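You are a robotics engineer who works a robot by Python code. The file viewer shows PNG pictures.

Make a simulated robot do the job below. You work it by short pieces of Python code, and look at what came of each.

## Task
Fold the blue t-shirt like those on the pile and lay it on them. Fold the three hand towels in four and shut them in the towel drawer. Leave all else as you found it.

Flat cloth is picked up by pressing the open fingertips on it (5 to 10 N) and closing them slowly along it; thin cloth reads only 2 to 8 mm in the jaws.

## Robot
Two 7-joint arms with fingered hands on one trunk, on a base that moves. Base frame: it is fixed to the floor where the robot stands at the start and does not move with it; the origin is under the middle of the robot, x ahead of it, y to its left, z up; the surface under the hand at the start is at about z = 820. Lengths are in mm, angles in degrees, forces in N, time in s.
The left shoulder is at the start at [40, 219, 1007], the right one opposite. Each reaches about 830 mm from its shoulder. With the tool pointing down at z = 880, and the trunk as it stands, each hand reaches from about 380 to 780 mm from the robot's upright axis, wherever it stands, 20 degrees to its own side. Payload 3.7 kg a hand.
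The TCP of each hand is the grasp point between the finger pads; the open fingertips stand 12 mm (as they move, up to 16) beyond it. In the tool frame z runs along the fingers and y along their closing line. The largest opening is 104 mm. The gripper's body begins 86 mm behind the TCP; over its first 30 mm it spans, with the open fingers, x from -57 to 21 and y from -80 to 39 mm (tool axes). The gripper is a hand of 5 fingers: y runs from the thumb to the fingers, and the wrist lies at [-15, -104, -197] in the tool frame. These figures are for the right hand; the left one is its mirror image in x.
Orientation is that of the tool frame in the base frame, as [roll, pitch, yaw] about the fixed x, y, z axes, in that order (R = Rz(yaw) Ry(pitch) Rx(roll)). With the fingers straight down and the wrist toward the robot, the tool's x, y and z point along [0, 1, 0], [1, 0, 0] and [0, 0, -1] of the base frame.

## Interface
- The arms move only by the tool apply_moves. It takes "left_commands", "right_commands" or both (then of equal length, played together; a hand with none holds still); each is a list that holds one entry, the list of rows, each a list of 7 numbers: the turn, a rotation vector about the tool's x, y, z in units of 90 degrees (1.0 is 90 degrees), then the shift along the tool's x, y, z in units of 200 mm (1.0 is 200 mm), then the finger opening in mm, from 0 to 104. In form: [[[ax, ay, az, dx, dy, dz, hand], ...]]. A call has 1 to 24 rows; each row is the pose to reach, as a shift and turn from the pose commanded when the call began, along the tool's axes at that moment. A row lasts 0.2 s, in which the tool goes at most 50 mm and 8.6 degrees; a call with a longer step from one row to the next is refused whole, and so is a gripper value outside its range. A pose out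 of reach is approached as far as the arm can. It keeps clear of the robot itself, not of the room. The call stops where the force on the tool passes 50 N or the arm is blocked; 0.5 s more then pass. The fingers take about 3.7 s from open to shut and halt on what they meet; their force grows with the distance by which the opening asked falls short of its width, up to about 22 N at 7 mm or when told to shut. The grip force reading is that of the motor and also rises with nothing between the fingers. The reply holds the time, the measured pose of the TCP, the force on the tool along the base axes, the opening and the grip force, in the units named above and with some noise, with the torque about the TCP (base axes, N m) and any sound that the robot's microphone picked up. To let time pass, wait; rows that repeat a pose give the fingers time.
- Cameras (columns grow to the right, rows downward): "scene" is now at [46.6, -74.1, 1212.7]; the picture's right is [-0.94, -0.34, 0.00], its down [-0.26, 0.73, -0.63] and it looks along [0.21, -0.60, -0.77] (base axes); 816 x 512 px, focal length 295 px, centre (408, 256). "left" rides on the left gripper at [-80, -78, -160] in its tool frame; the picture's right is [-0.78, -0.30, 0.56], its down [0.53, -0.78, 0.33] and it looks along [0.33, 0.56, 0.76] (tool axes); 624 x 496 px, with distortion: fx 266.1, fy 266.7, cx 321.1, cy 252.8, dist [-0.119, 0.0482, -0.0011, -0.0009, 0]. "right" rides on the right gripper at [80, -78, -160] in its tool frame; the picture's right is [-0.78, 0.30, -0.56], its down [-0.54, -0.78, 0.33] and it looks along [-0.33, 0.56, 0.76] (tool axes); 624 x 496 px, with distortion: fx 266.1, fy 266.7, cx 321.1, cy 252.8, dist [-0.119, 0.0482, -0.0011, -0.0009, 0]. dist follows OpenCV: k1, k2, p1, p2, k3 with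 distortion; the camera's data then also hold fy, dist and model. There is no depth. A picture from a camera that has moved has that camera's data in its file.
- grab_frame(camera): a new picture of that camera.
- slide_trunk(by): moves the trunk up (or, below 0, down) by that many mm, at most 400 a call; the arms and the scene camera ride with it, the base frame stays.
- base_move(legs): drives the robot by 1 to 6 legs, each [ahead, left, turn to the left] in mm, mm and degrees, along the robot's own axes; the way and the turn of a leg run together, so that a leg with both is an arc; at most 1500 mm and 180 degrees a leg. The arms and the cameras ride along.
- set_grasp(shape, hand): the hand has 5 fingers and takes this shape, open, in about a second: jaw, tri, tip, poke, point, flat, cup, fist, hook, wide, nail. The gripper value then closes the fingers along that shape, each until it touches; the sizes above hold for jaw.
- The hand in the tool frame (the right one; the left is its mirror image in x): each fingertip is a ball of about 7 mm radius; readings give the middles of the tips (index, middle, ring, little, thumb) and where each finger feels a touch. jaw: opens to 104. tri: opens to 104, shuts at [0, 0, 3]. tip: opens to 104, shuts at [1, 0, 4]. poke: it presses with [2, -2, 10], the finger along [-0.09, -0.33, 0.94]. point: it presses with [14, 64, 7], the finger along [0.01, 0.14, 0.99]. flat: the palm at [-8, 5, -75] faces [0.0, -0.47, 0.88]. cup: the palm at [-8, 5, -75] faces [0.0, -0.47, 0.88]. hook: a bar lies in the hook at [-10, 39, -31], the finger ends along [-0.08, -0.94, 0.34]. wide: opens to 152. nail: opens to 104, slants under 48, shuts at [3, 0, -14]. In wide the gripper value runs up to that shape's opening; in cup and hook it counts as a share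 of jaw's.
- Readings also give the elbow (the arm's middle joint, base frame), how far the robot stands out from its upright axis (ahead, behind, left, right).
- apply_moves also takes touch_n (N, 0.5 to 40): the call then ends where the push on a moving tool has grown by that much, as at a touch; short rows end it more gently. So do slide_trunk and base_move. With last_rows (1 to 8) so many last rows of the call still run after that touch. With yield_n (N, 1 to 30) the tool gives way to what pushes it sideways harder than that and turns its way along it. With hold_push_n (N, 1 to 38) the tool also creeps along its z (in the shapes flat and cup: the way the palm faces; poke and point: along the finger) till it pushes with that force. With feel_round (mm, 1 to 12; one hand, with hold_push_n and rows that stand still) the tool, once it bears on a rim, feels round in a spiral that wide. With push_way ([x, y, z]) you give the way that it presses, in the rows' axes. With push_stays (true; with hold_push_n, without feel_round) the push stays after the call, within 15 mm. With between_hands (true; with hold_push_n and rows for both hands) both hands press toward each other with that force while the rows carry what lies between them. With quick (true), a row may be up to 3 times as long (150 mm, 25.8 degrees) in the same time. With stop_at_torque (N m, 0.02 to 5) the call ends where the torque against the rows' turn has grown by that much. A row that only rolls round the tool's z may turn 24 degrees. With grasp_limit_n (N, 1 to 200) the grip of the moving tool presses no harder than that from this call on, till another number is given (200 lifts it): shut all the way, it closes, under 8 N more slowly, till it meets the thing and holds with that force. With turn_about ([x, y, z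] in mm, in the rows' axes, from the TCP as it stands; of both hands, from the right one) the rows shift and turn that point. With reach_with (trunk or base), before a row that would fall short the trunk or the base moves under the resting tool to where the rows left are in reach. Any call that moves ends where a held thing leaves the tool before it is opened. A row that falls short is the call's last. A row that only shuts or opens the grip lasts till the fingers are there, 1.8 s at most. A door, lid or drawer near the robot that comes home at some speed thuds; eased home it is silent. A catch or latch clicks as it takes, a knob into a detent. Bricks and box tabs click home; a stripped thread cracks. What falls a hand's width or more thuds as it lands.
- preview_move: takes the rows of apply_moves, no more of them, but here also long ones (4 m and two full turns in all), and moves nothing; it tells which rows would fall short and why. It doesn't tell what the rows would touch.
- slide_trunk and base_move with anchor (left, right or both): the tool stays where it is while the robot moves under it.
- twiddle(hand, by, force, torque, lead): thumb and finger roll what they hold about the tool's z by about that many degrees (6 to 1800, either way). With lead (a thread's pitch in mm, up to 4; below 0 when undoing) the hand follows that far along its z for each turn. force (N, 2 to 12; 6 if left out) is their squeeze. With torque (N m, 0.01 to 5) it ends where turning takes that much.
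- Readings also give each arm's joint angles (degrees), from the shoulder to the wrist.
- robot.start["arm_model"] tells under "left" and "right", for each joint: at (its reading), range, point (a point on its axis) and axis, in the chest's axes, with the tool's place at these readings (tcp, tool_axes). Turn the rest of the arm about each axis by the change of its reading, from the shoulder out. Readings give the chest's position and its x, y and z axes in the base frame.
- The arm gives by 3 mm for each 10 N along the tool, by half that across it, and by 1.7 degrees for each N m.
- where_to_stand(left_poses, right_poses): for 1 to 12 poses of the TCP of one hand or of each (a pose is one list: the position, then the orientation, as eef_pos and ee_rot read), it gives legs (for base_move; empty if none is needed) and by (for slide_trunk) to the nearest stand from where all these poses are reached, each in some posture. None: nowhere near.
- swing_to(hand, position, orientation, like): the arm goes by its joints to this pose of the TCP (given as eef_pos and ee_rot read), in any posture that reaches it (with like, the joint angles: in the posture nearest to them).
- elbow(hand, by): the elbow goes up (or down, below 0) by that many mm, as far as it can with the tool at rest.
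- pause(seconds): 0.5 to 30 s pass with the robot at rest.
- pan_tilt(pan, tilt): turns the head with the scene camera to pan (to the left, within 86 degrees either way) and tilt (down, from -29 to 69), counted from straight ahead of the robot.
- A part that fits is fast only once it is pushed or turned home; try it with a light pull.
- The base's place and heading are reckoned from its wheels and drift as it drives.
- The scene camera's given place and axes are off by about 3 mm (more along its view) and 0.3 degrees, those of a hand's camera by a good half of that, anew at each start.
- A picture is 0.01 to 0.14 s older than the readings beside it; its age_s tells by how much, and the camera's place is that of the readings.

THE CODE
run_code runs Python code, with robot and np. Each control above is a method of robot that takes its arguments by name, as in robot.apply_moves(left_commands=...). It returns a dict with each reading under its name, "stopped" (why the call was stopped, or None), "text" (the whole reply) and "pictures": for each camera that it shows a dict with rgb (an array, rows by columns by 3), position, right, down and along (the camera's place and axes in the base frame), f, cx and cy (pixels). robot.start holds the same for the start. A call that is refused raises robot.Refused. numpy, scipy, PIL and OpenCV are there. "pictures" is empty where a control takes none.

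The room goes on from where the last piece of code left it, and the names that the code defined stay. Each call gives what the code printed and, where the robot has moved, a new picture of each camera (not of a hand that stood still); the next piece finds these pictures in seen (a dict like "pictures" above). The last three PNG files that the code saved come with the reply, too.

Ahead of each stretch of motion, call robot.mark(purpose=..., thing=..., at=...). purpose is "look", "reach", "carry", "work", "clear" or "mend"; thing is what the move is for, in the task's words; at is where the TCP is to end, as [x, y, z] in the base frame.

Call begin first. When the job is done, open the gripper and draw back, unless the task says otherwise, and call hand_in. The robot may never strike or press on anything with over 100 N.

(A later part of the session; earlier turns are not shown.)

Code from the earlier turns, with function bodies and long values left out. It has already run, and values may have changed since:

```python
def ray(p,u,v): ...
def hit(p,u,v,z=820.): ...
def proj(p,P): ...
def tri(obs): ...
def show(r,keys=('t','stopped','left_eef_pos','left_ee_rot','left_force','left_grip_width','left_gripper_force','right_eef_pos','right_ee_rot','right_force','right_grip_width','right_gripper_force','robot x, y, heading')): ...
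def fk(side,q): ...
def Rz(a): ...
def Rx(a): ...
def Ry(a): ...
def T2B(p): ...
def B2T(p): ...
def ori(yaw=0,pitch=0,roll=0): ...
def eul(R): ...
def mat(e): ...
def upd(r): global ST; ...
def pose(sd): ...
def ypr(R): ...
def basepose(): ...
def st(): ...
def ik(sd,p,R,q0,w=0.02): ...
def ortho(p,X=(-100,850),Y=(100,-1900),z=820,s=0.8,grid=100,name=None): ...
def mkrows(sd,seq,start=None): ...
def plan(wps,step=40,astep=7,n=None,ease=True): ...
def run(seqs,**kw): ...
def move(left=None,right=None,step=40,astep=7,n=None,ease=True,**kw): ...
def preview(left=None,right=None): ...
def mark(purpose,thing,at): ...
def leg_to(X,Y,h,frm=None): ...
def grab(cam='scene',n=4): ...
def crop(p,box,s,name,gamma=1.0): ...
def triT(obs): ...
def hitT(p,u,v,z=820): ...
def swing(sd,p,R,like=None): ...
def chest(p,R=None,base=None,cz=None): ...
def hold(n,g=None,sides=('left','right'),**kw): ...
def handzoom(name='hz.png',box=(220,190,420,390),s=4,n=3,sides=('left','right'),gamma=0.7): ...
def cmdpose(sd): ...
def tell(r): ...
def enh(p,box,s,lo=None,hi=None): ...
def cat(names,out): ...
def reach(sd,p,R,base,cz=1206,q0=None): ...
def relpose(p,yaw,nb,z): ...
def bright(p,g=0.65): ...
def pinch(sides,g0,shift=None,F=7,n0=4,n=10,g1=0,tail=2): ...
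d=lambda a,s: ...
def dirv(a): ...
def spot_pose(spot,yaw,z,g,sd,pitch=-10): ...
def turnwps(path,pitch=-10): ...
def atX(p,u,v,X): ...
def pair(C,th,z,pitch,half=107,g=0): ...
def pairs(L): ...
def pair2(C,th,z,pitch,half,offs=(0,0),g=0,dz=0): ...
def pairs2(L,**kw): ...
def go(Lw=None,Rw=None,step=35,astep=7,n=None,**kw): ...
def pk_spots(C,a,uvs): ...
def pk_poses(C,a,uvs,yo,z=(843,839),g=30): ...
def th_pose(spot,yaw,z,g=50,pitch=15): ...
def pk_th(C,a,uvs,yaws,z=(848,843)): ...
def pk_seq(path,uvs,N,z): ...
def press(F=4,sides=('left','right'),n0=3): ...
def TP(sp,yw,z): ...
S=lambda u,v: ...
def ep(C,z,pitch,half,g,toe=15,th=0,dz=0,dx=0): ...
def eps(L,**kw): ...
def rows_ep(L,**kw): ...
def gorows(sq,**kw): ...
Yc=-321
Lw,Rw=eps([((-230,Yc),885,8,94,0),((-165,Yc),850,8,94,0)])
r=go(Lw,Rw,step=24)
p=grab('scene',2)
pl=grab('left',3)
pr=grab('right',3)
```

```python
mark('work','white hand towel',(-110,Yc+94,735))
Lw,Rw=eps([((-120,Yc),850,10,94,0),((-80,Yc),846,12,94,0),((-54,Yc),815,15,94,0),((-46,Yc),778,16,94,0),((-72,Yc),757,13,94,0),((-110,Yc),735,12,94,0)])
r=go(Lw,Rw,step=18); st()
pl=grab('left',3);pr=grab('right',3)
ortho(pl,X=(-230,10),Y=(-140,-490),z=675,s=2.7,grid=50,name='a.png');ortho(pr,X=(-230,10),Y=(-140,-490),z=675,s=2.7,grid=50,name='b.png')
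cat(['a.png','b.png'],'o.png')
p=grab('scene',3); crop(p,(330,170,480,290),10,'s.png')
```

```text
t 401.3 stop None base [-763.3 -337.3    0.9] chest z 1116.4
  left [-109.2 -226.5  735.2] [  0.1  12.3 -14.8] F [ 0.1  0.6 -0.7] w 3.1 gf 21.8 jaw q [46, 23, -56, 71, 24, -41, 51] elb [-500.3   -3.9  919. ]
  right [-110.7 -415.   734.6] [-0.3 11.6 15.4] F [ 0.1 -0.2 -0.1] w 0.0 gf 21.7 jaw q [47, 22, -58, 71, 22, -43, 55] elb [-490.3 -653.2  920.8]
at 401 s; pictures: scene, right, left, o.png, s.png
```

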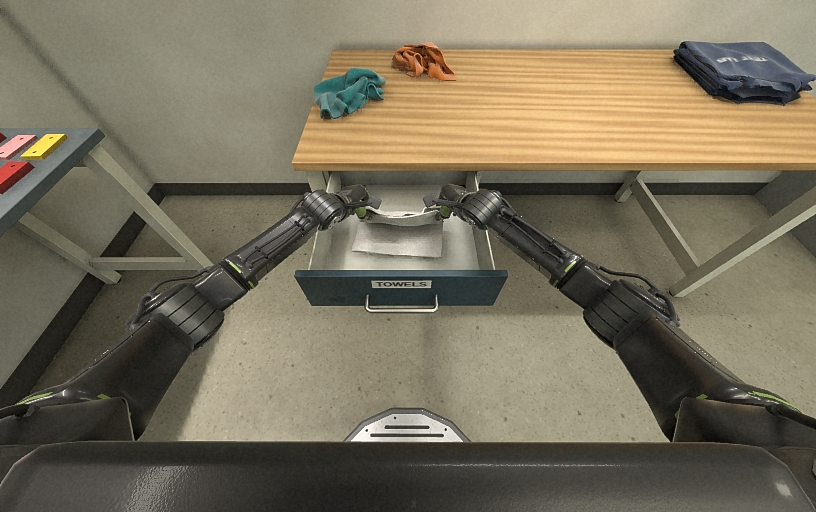

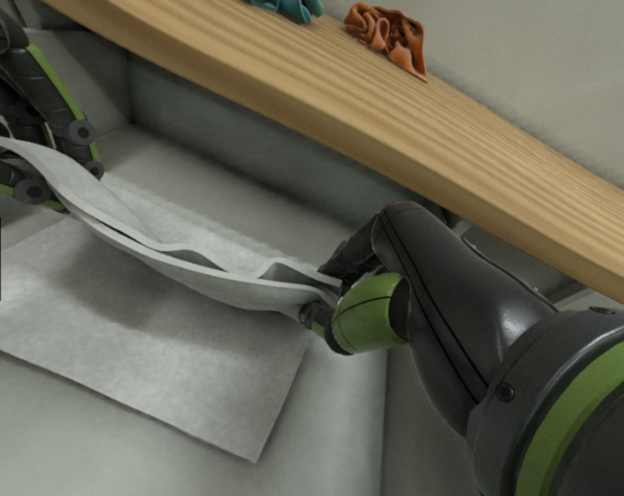

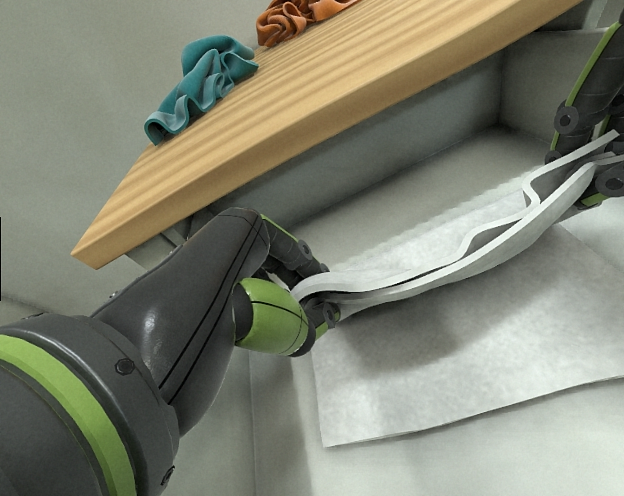

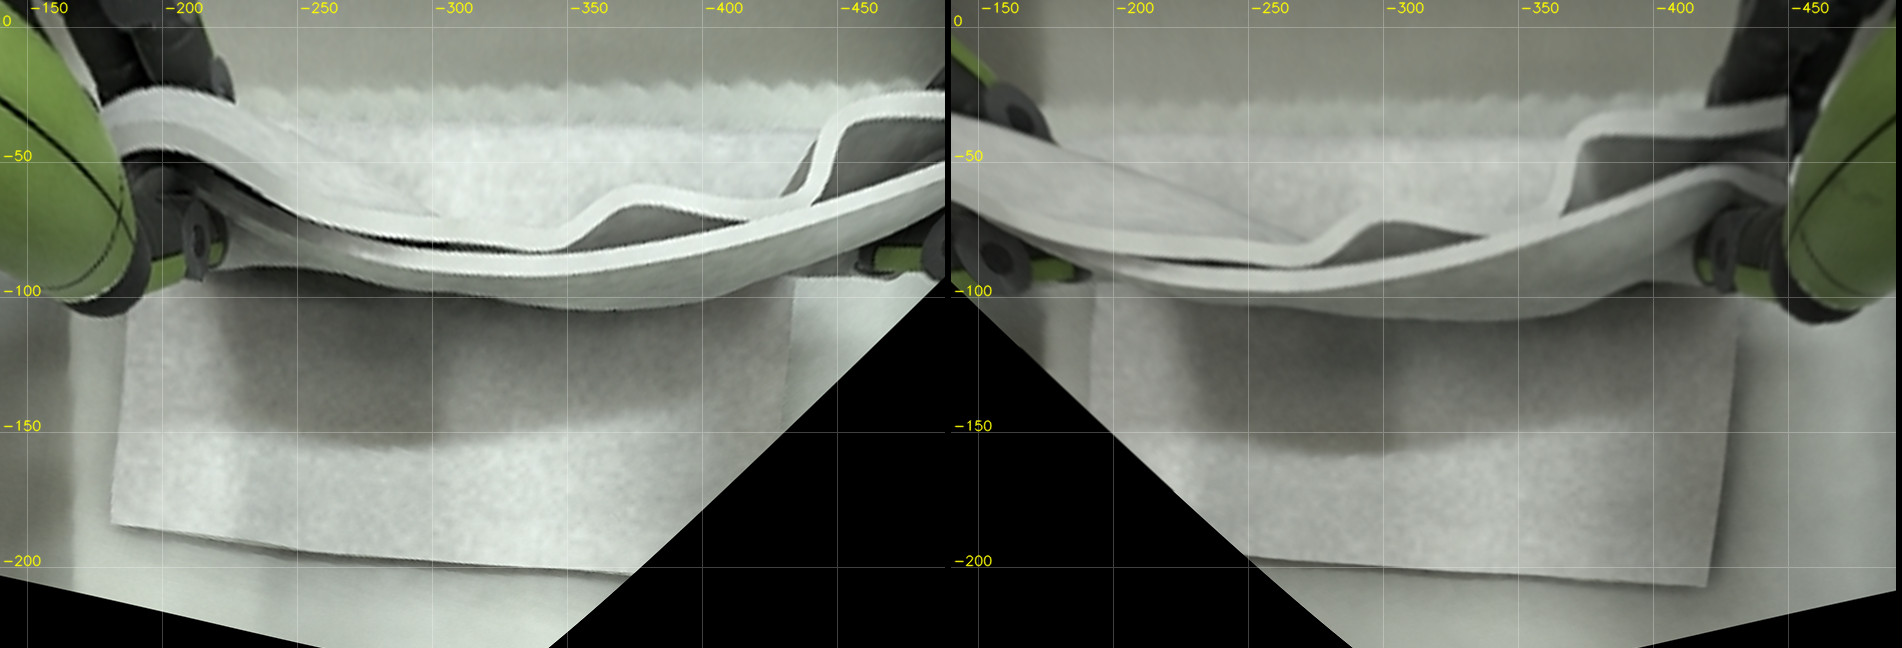

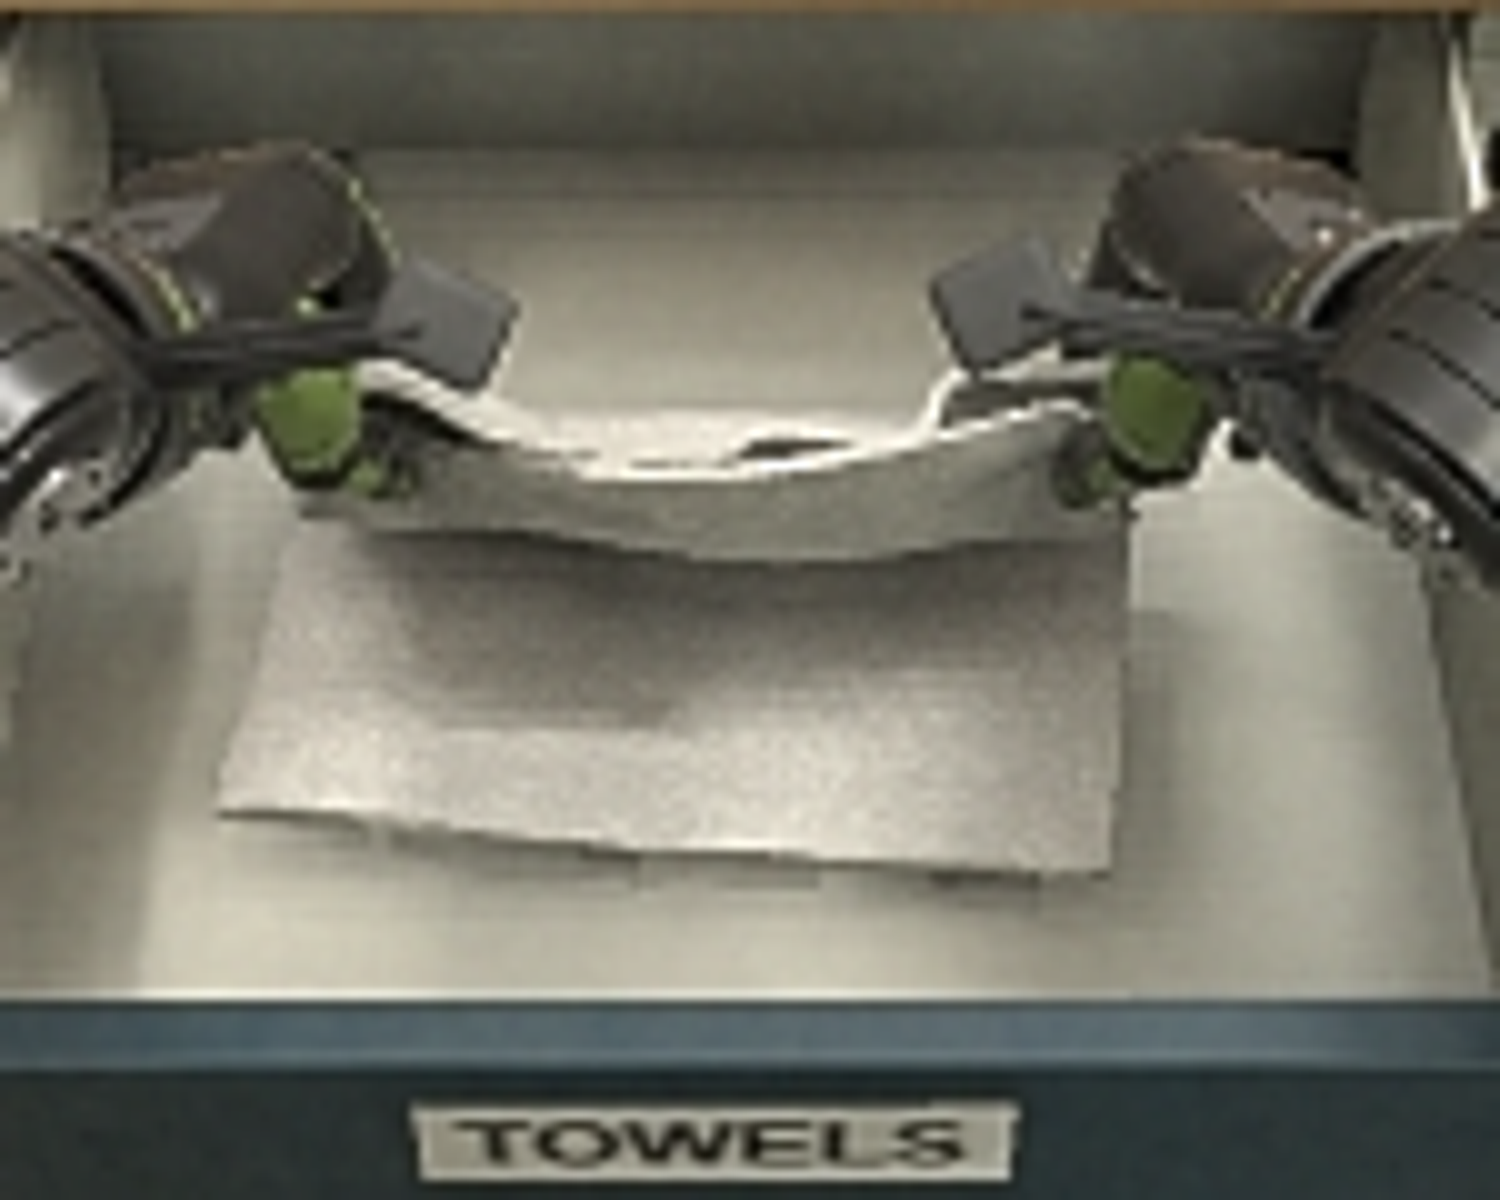

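```python
mark('work','white hand towel',(-146,-215,699))
L1_,R1_=ep((-136,-314),716,14,94,0,th=-3,dz=1.5); L2_,R2_=ep((-154,-309),697,14,94,0,th=-5,dz=2.5)
r=go([L1_,L2_],[R1_,R2_],step=11); st()
pl=grab('left',3);pr=grab('right',3)
ortho(pl,X=(-250,0),Y=(-140,-490),z=680,s=2.7,grid=50,name='a.png');ortho(pr,X=(-250,0),Y=(-140,-490),z=680,s=2.7,grid=50,name='b.png')
cat(['a.png','b.png'],'o.png')
p=grab('scene',3); crop(p,(330,170,480,290),10,'s.png')
```

```text
t 403.7 stop None base [-763.3 -337.3    0.9] chest z 1115.8
  left [-145.5 -215.6  699.9] [ -4.9  13.9 -15.1] F [ 0.3  0.1 -0.8] w 3.1 gf 22.2 jaw q [40, 28, -56, 75, 24, -34, 48] elb [-530.3   20.8  904.1]
  right [-161.4 -402.9  694.1] [-4.7 14.2 14.8] F [ 0.  -0.3  0.3] w 0.0 gf 22.7 jaw q [36, 22, -56, 80, 2, -47, 69] elb [-531.5 -651.9  880.1]
at 404 s; pictures: scene, right, left, o.png, s.png
```

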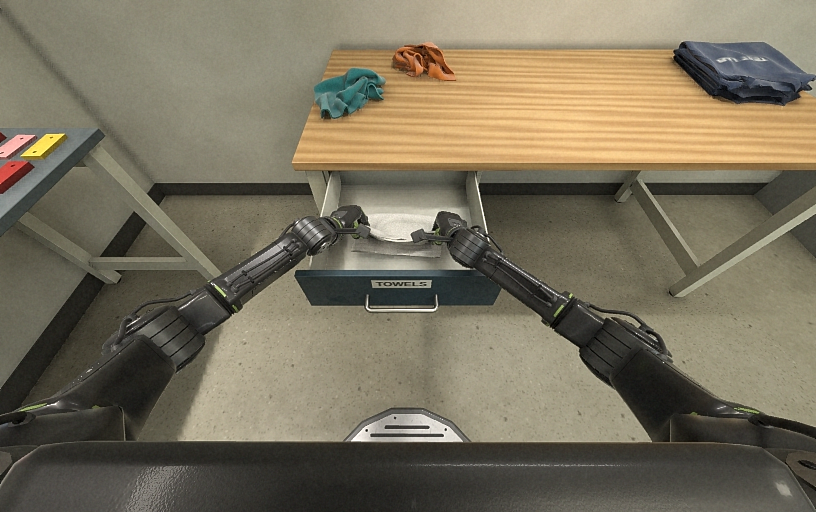

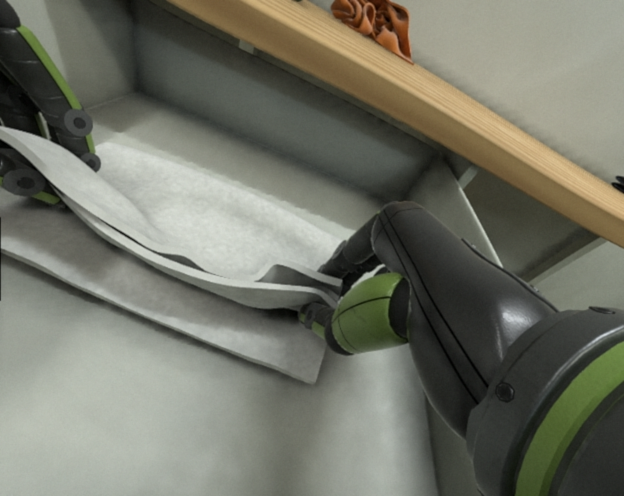

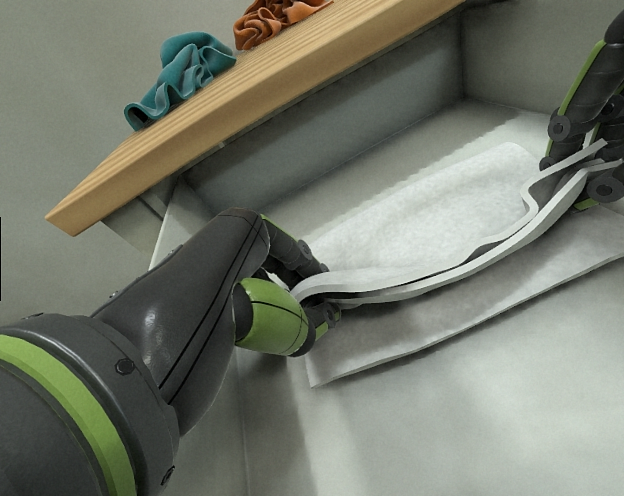

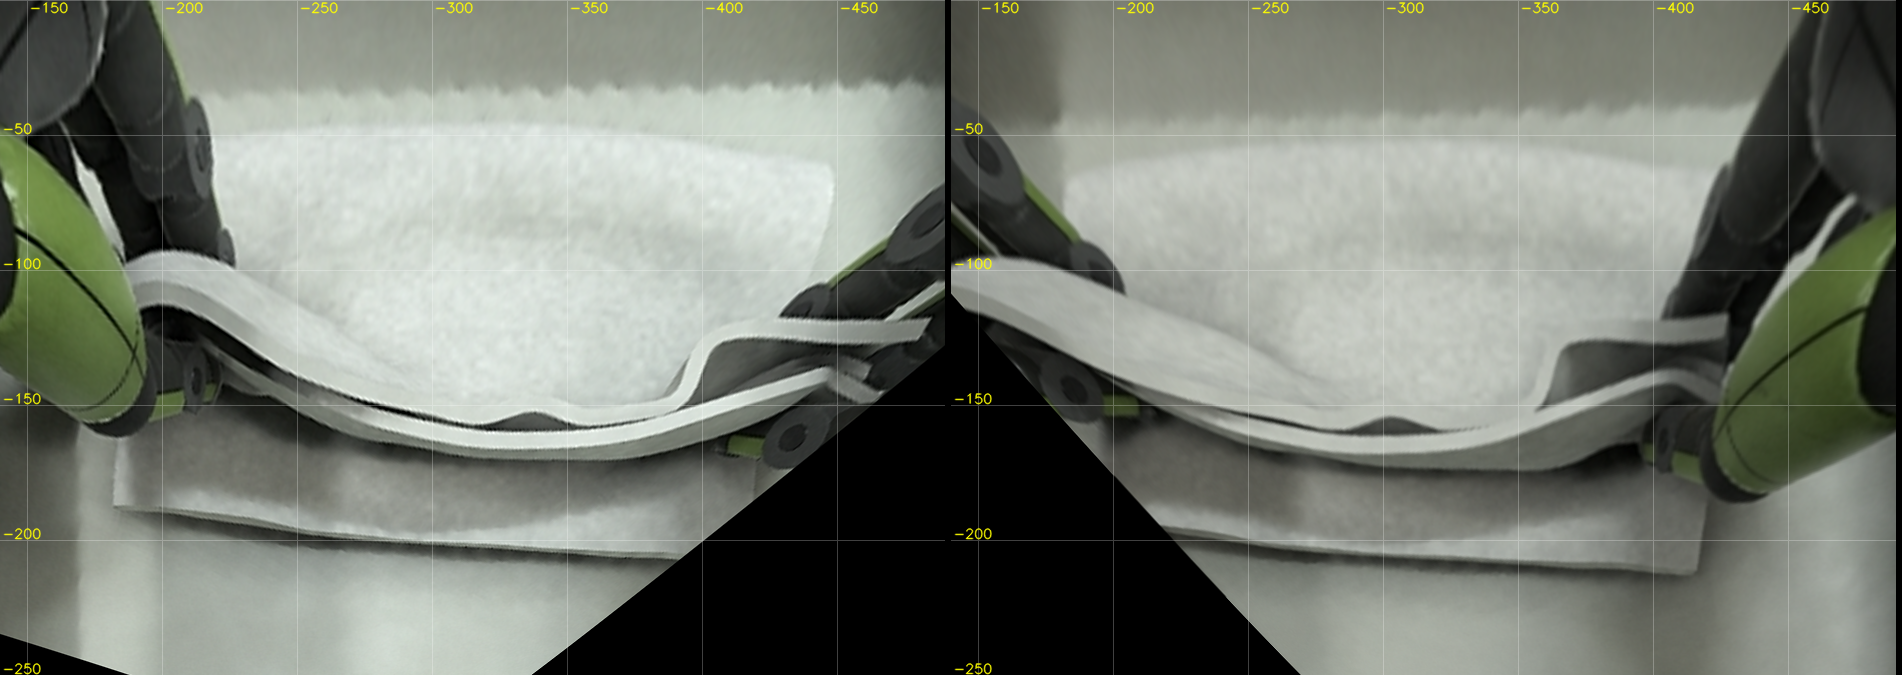

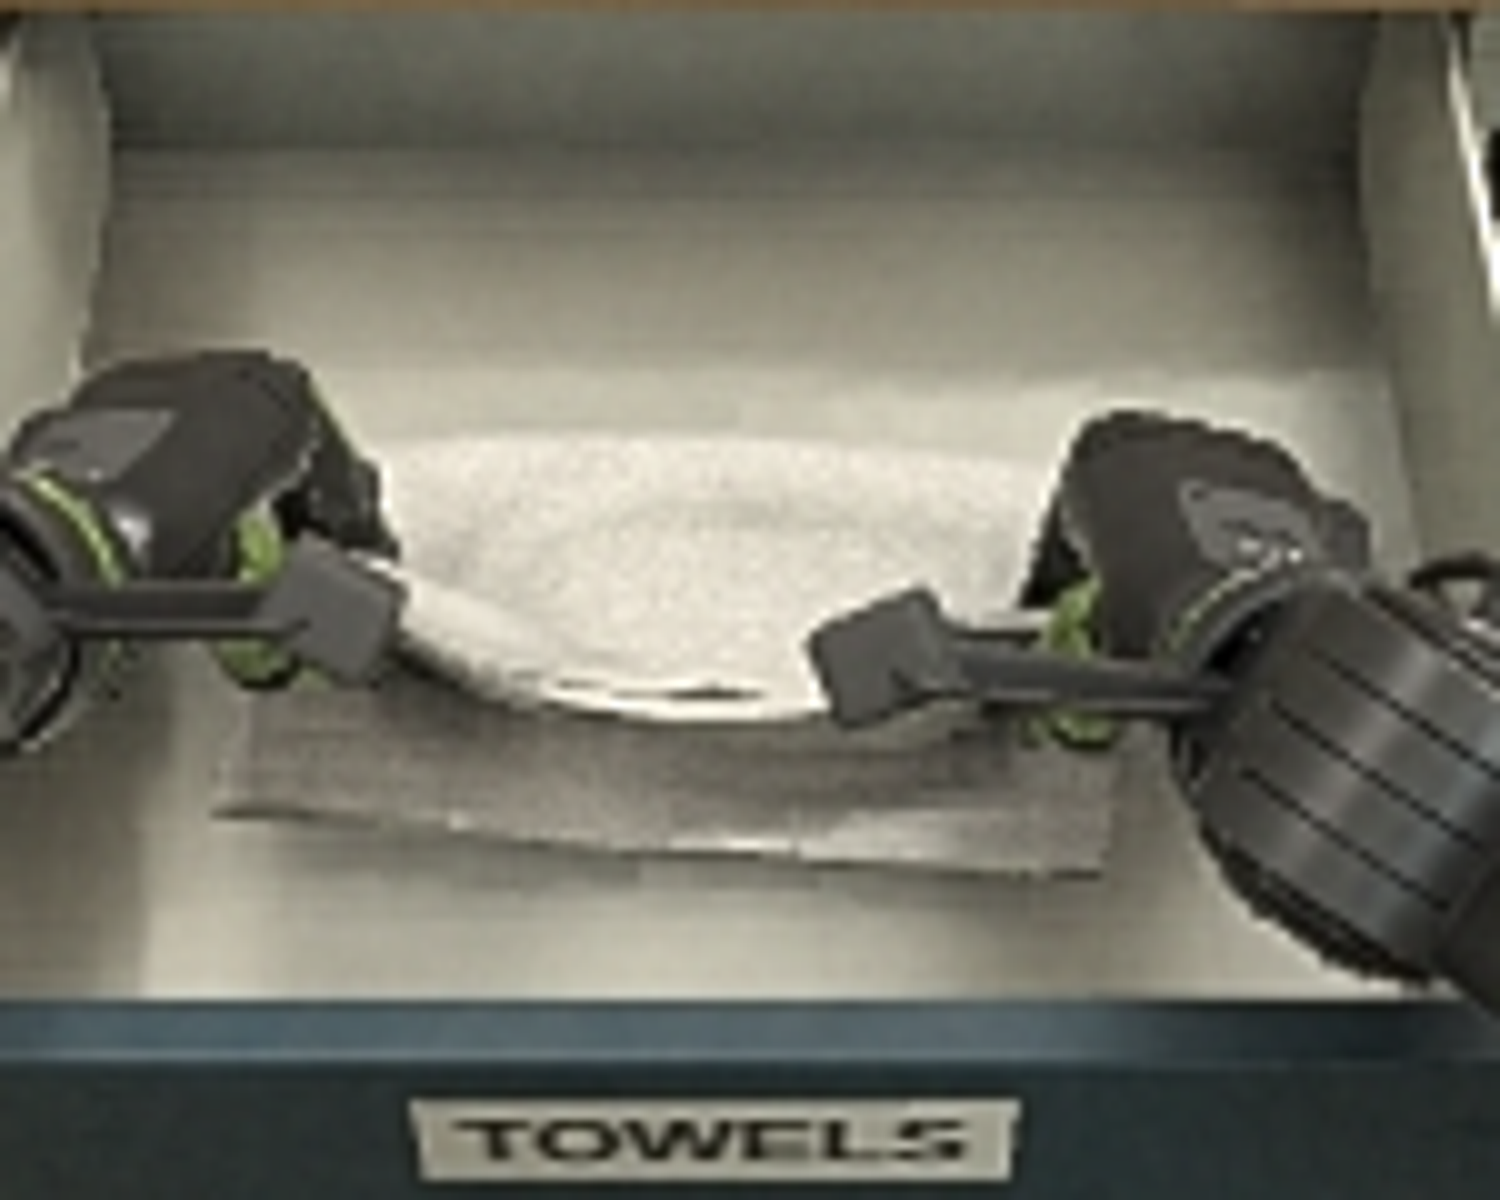

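```python
mark('clear','white hand towel',(-185,-215,790))
def rel(C,z,pitch,g,**kw): return ep(C,z,pitch,94,g,th=-5,dz=2.5,**kw)
W=[rel((-165,-308),698,10,24),rel((-179,-307),699,5,52)]
r=go([w[0] for w in W],[w[1] for w in W],n=9); st()
handzoom('z.png',(160,170,480,430),3,2)
```

```text
t 406.0 stop None base [-763.3 -337.3    0.9] chest z 1115.8
  left [-171.3 -213.4  701.3] [ -5.1   5.1 -15.3] F [ 0.1  0.5 -0.8] w 51.1 gf 0.0 jaw q [43, 30, -58, 79, 34, -43, 45] elb [-525.2   31.   915.9]
  right [-187.  -400.8  696.1] [-5.4  5.1 14.8] F [0.  0.  0.1] w 51.1 gf 0.0 jaw q [38, 23, -56, 84, 14, -55, 65] elb [-526.8 -657.6  886. ]
at 406 s; pictures: scene, right, left, z.png
```

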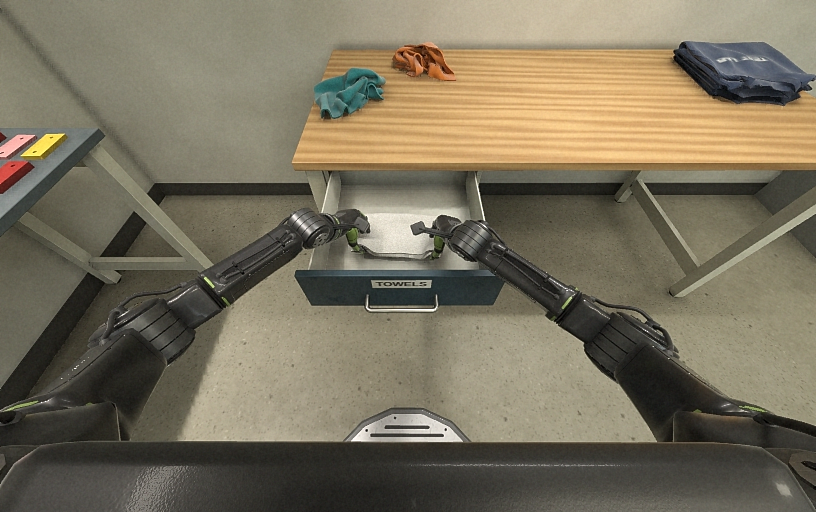

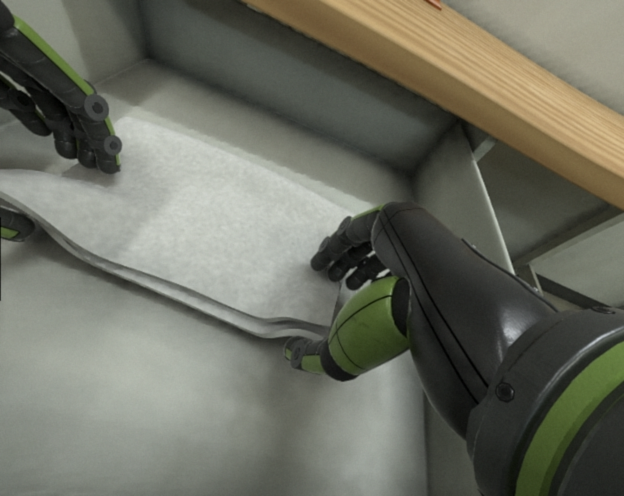

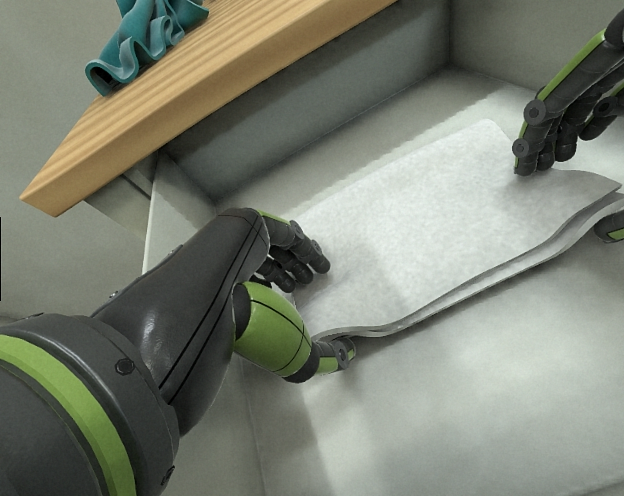

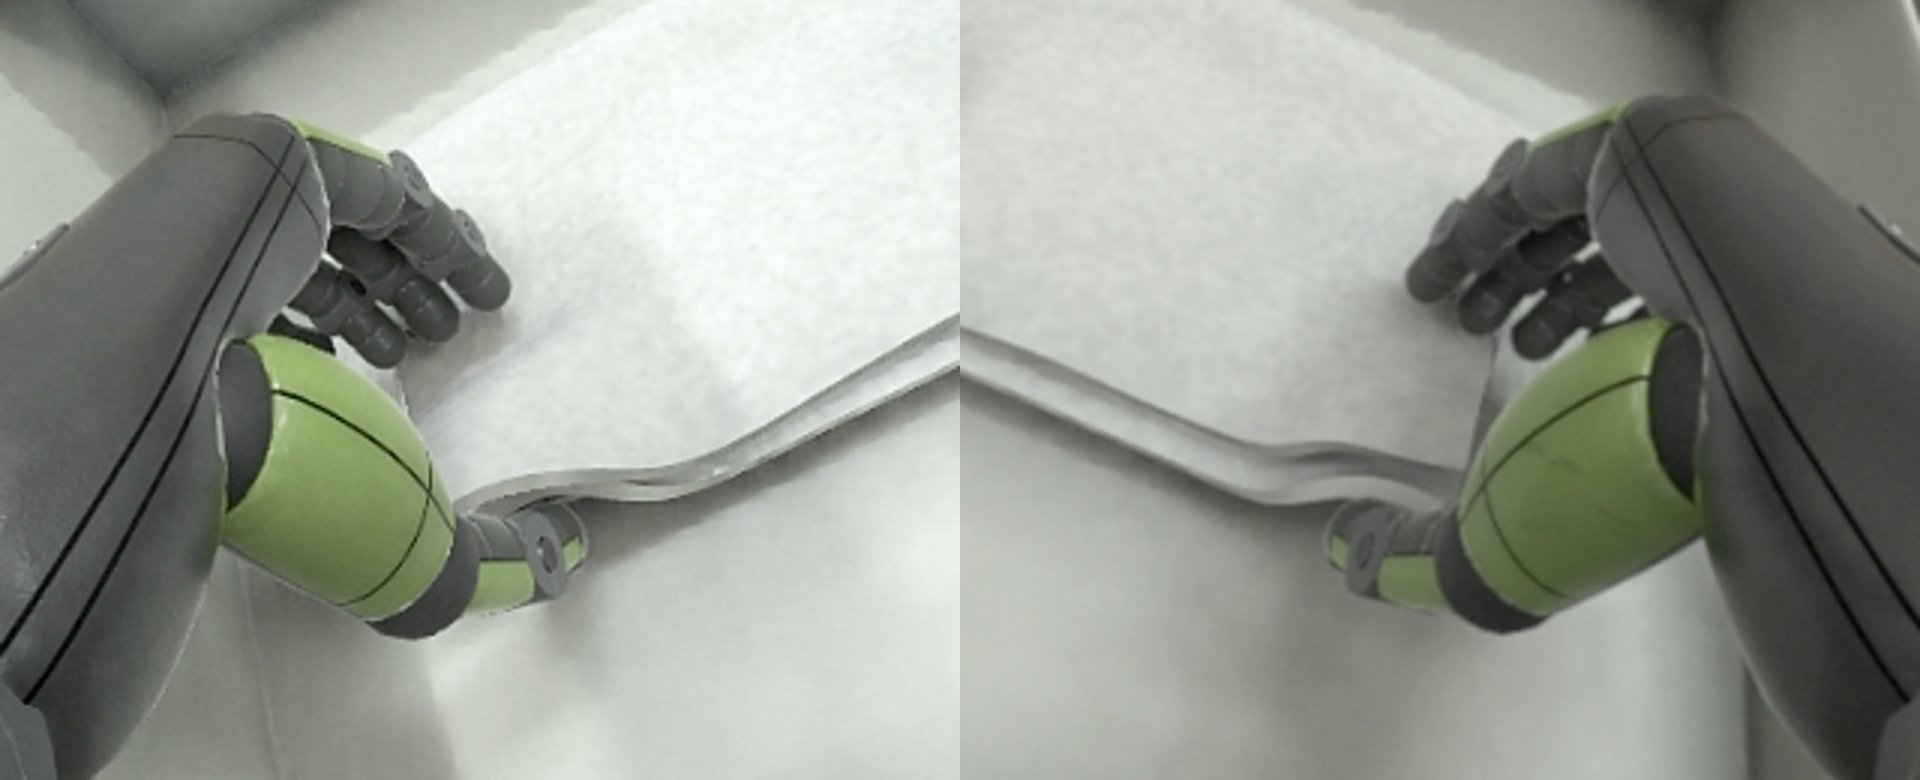

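```python
W=[rel((-192,-306),700,3,76),rel((-196,-306),715,3,80),rel((-190,-308),770,6,80)]
r=go([w[0] for w in W[:1]],[w[1] for w in W[:1]],n=4)
r=go([w[0] for w in W[1:]],[w[1] for w in W[1:]],step=18); st()
pl=grab('left',3);pr=grab('right',3)
ortho(pl,X=(-260,0),Y=(-140,-490),z=682,s=2.7,grid=50,name='a.png');ortho(pr,X=(-260,0),Y=(-140,-490),z=682,s=2.7,grid=50,name='b.png')
cat(['a.png','b.png'],'o.png')
p=grab('scene',3); crop(p,(330,170,480,290),10,'s.png')
```

```text
t 408.5 stop None base [-763.3 -337.3    0.9] chest z 1116.4
  left [-182.2 -214.1  772.2] [ -5.    5.7 -14.8] F [ 0.   0.7 -0.8] w 79.4 gf 0.0 jaw q [46, 34, -57, 91, 36, -54, 50] elb [-522.1   53.2  938.1]
  right [-198.1 -401.6  767.5] [-5.   5.7 15.1] F [-0.  -0.2  0. ] w 81.2 gf 0.0 jaw q [41, 26, -54, 96, 18, -66, 65] elb [-518.  -677.   904.1]
at 408 s; pictures: scene, right, left, o.png, s.png
```

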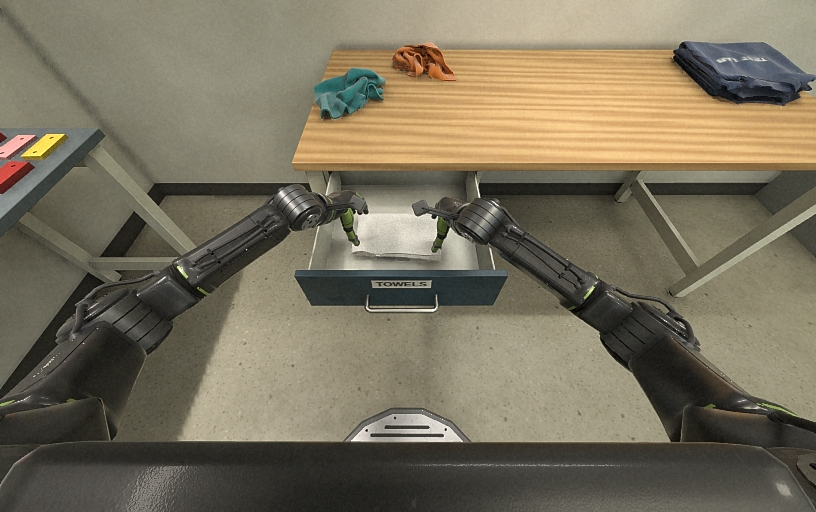

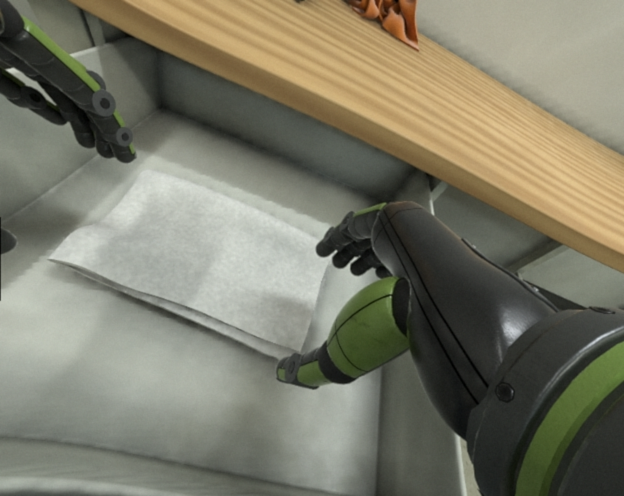

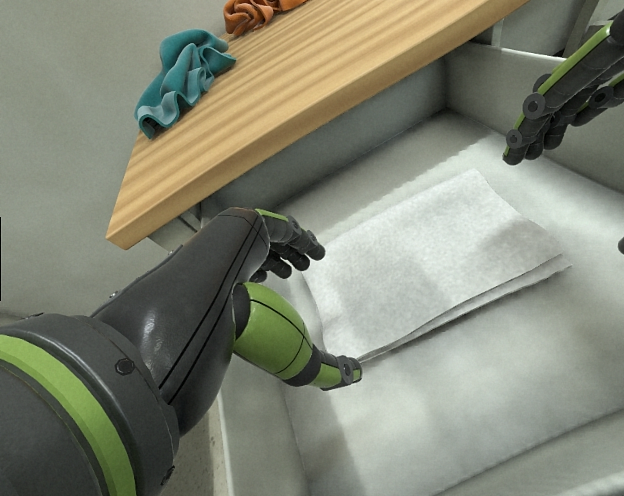

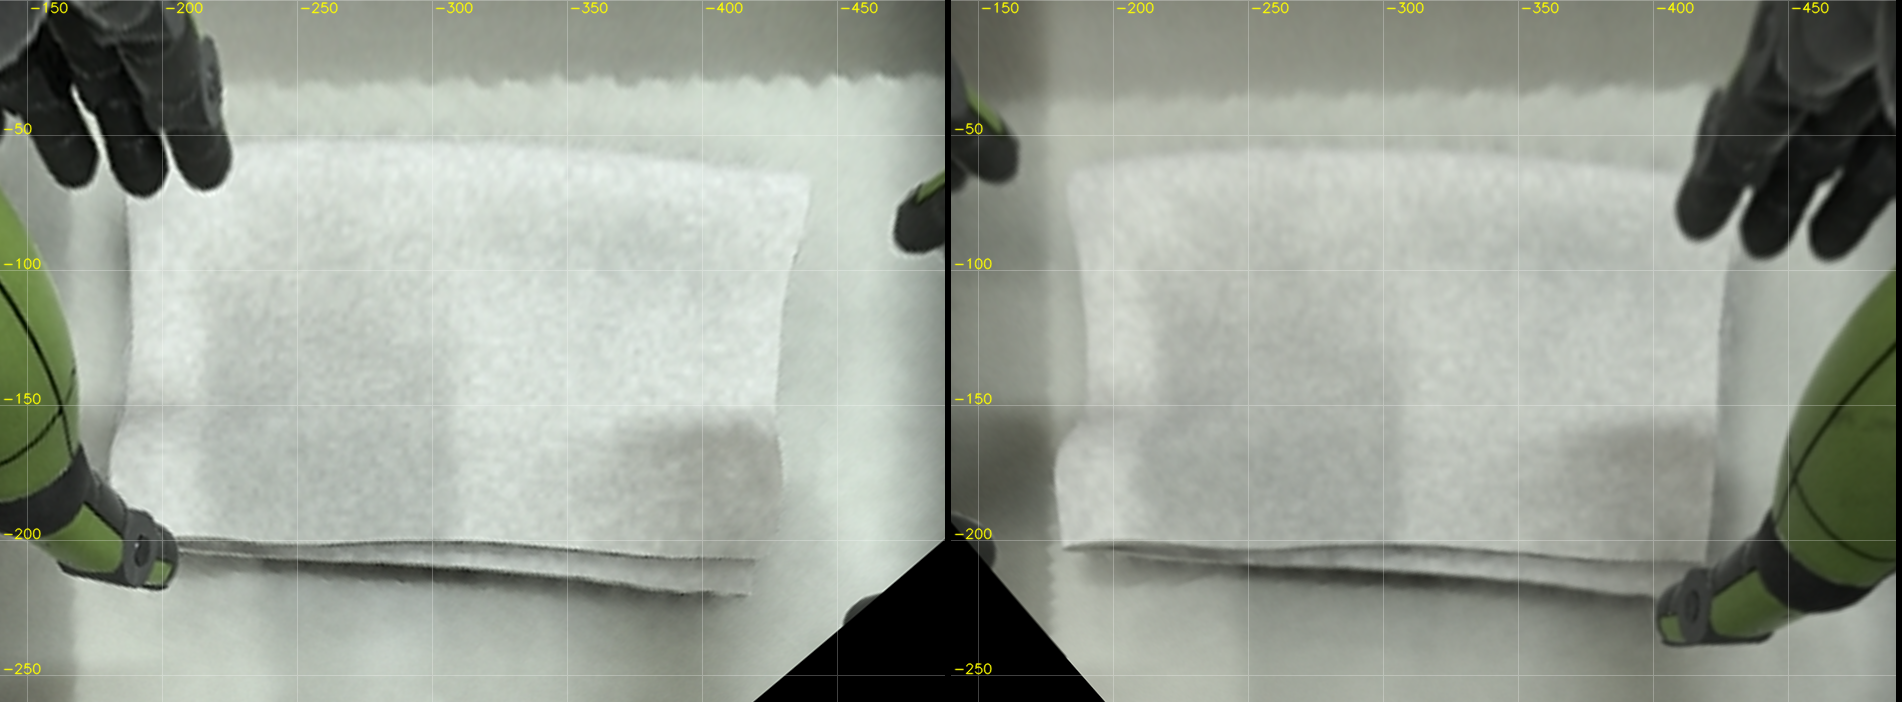

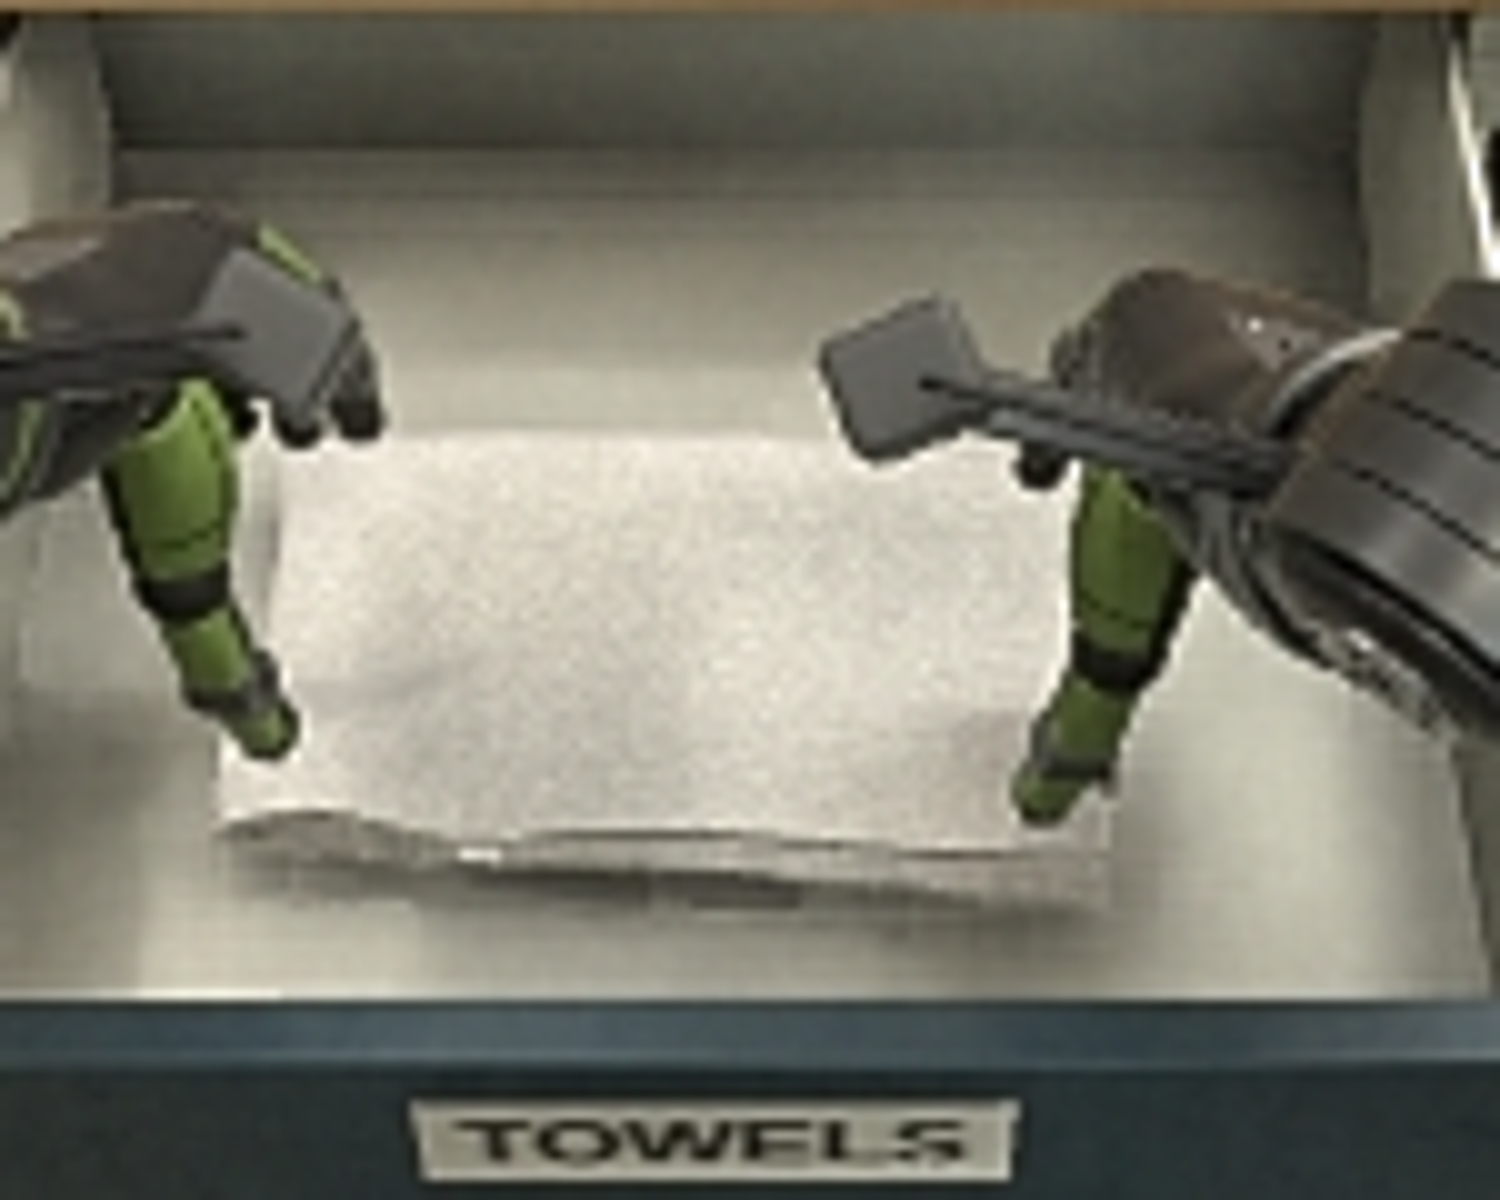

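```python
mark('reach','towel drawer',(-356,-215,745))
Lw=[((-205,-214,840),ori(-4,14,-12),66),((-290,-214,868),ori(-3,24,-8),48),((-375,-214,840),ori(-2,34,-5),30),((-385,-214,785),ori(0,42,-3),14),((-358,-214,746),ori(0,46),4)]
Rw=[((-205,-410,840),ori(-2,10,12),76),((-215,-440,890),ori(2,14,8),70),((-225,-475,925),ori(6,17,4),66),((-232,-505,940),ori(8,19,1),62),((-235,-520,945),ori(10,20),60)]
r=go(Lw,Rw,step=32); st()
p=grab('scene',2); ortho(p,X=(-420,150),Y=(0,-620),z=789,s=1.5,grid=50,name='o.png')
```

```text
t 412.3 stop None base [-763.3 -337.3    0.9] chest z 1116.3
  left [-358.8 -215.1  746.4] [ 0.1 45.9  0.1] F [-2.9  0.6 -0.2] w 4.7 gf 0.1 jaw q [11, 39, -72, 117, -63, -71, 95] elb [-671.8   70.7  864.1]
  right [-235.7 -519.1  944.8] [10.  20.3  0.1] F [-0.  -0.1 -0.3] w 61.4 gf 0.1 jaw q [49, 52, -45, 124, 32, -72, 49] elb [-550.4 -791.6  993.1]
at 412 s; pictures: scene, right, left, o.png
```

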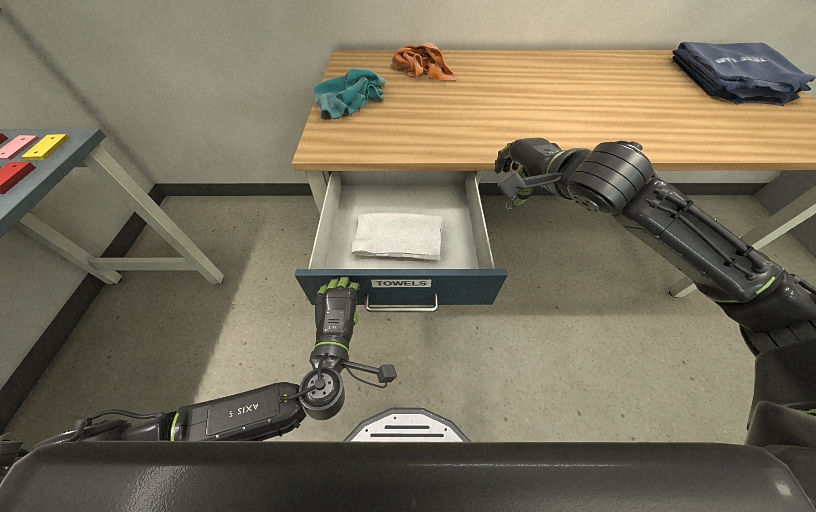

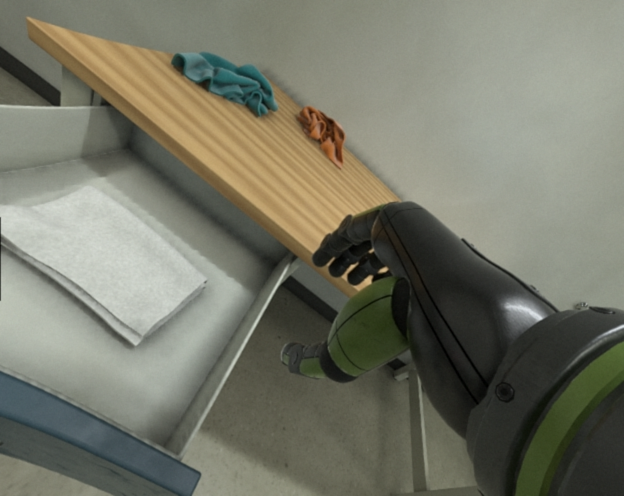

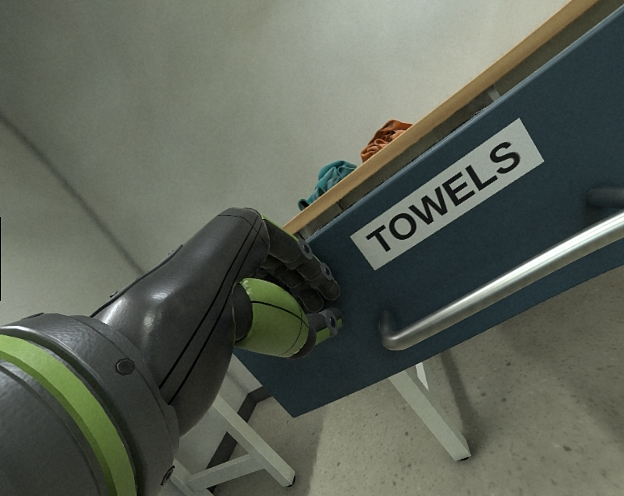

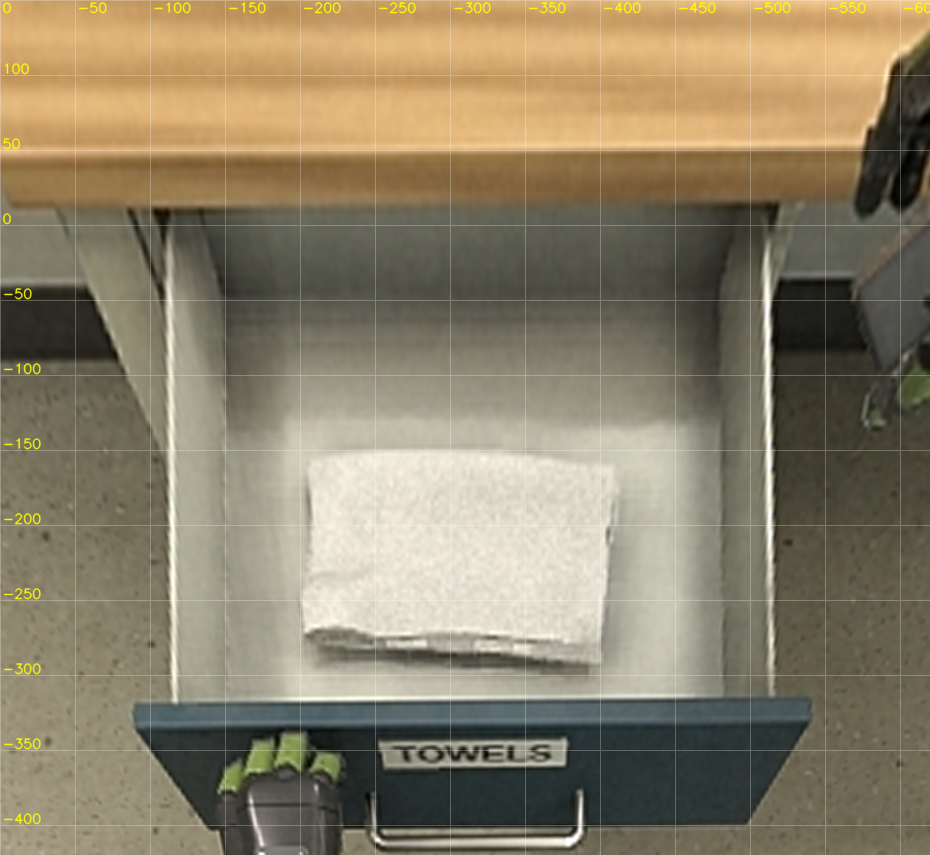

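```python
mark('work','towel drawer',(-22,-215,744))
r=go([((-200,-215,745),ori(0,47),4),((-48,-215,744),ori(0,48),4)],None,step=24); st()
if r:
    r=go([((-12,-215,744),ori(0,48),4)],None,step=6,touch_n=7); st(); print([l for l in r['text'].split('\n') if 'ound' in l or 'heard' in l])
```

```text
t 415.5 stop None base [-763.3 -337.3    0.9] chest z 1116.1
  left [ -47.5 -215.3  744.7] [ 0.1 48.1 -0.3] F [-2.1  1.  -0.7] w 5.0 gf 0.1 jaw q [44, 14, -64, 53, -58, -36, 113] elb [-500.1  -53.2  899.9]
  right [-234.8 -519.8  944.3] [10.  20.3  0.2] F [-0.1 -0.  -0.2] w 61.4 gf 0.1 jaw q [49, 52, -45, 124, 32, -72, 49] elb [-551.1 -791.9  993. ]
  >> heard: thud / stopped in row 7 (left hand): the force on the tool changed by as much as was asked; the commanded pose now lies on the row's line, as far along as the tool got
STOPPED stopped in row 7 (left hand): the force on the tool changed by as much as was asked; the commanded pose now lies on the row's line, as far along as the tool got
t 417.7 stop stopped in row 7 (left hand): the force on the tool changed by as much as was asked; the commanded pose now lies on the row's line, as far along as the tool got base [-763.3 -337.3    0.9] chest z 1116.0
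  left [ -18.9 -214.9  743.8] [ 0.2 48.3 -0.3] F [-6.6  1.3  0.1] w 4.7 gf 0.0 jaw q [49, 8, -65, 39, -66, -32, 123] elb [-480.4  -83.8  915. ]
  right [-235.2 -519.3  944.7] [10.1 20.3  0.2] F [ 0.1 -0.3 -0.2] w 61.4 gf 0.2 jaw q [49, 52, -45, 124, 32, -72, 49] elb [-550.2 -791.4  991.8]
['heard: thud']
at 418 s; pictures: scene, left
```

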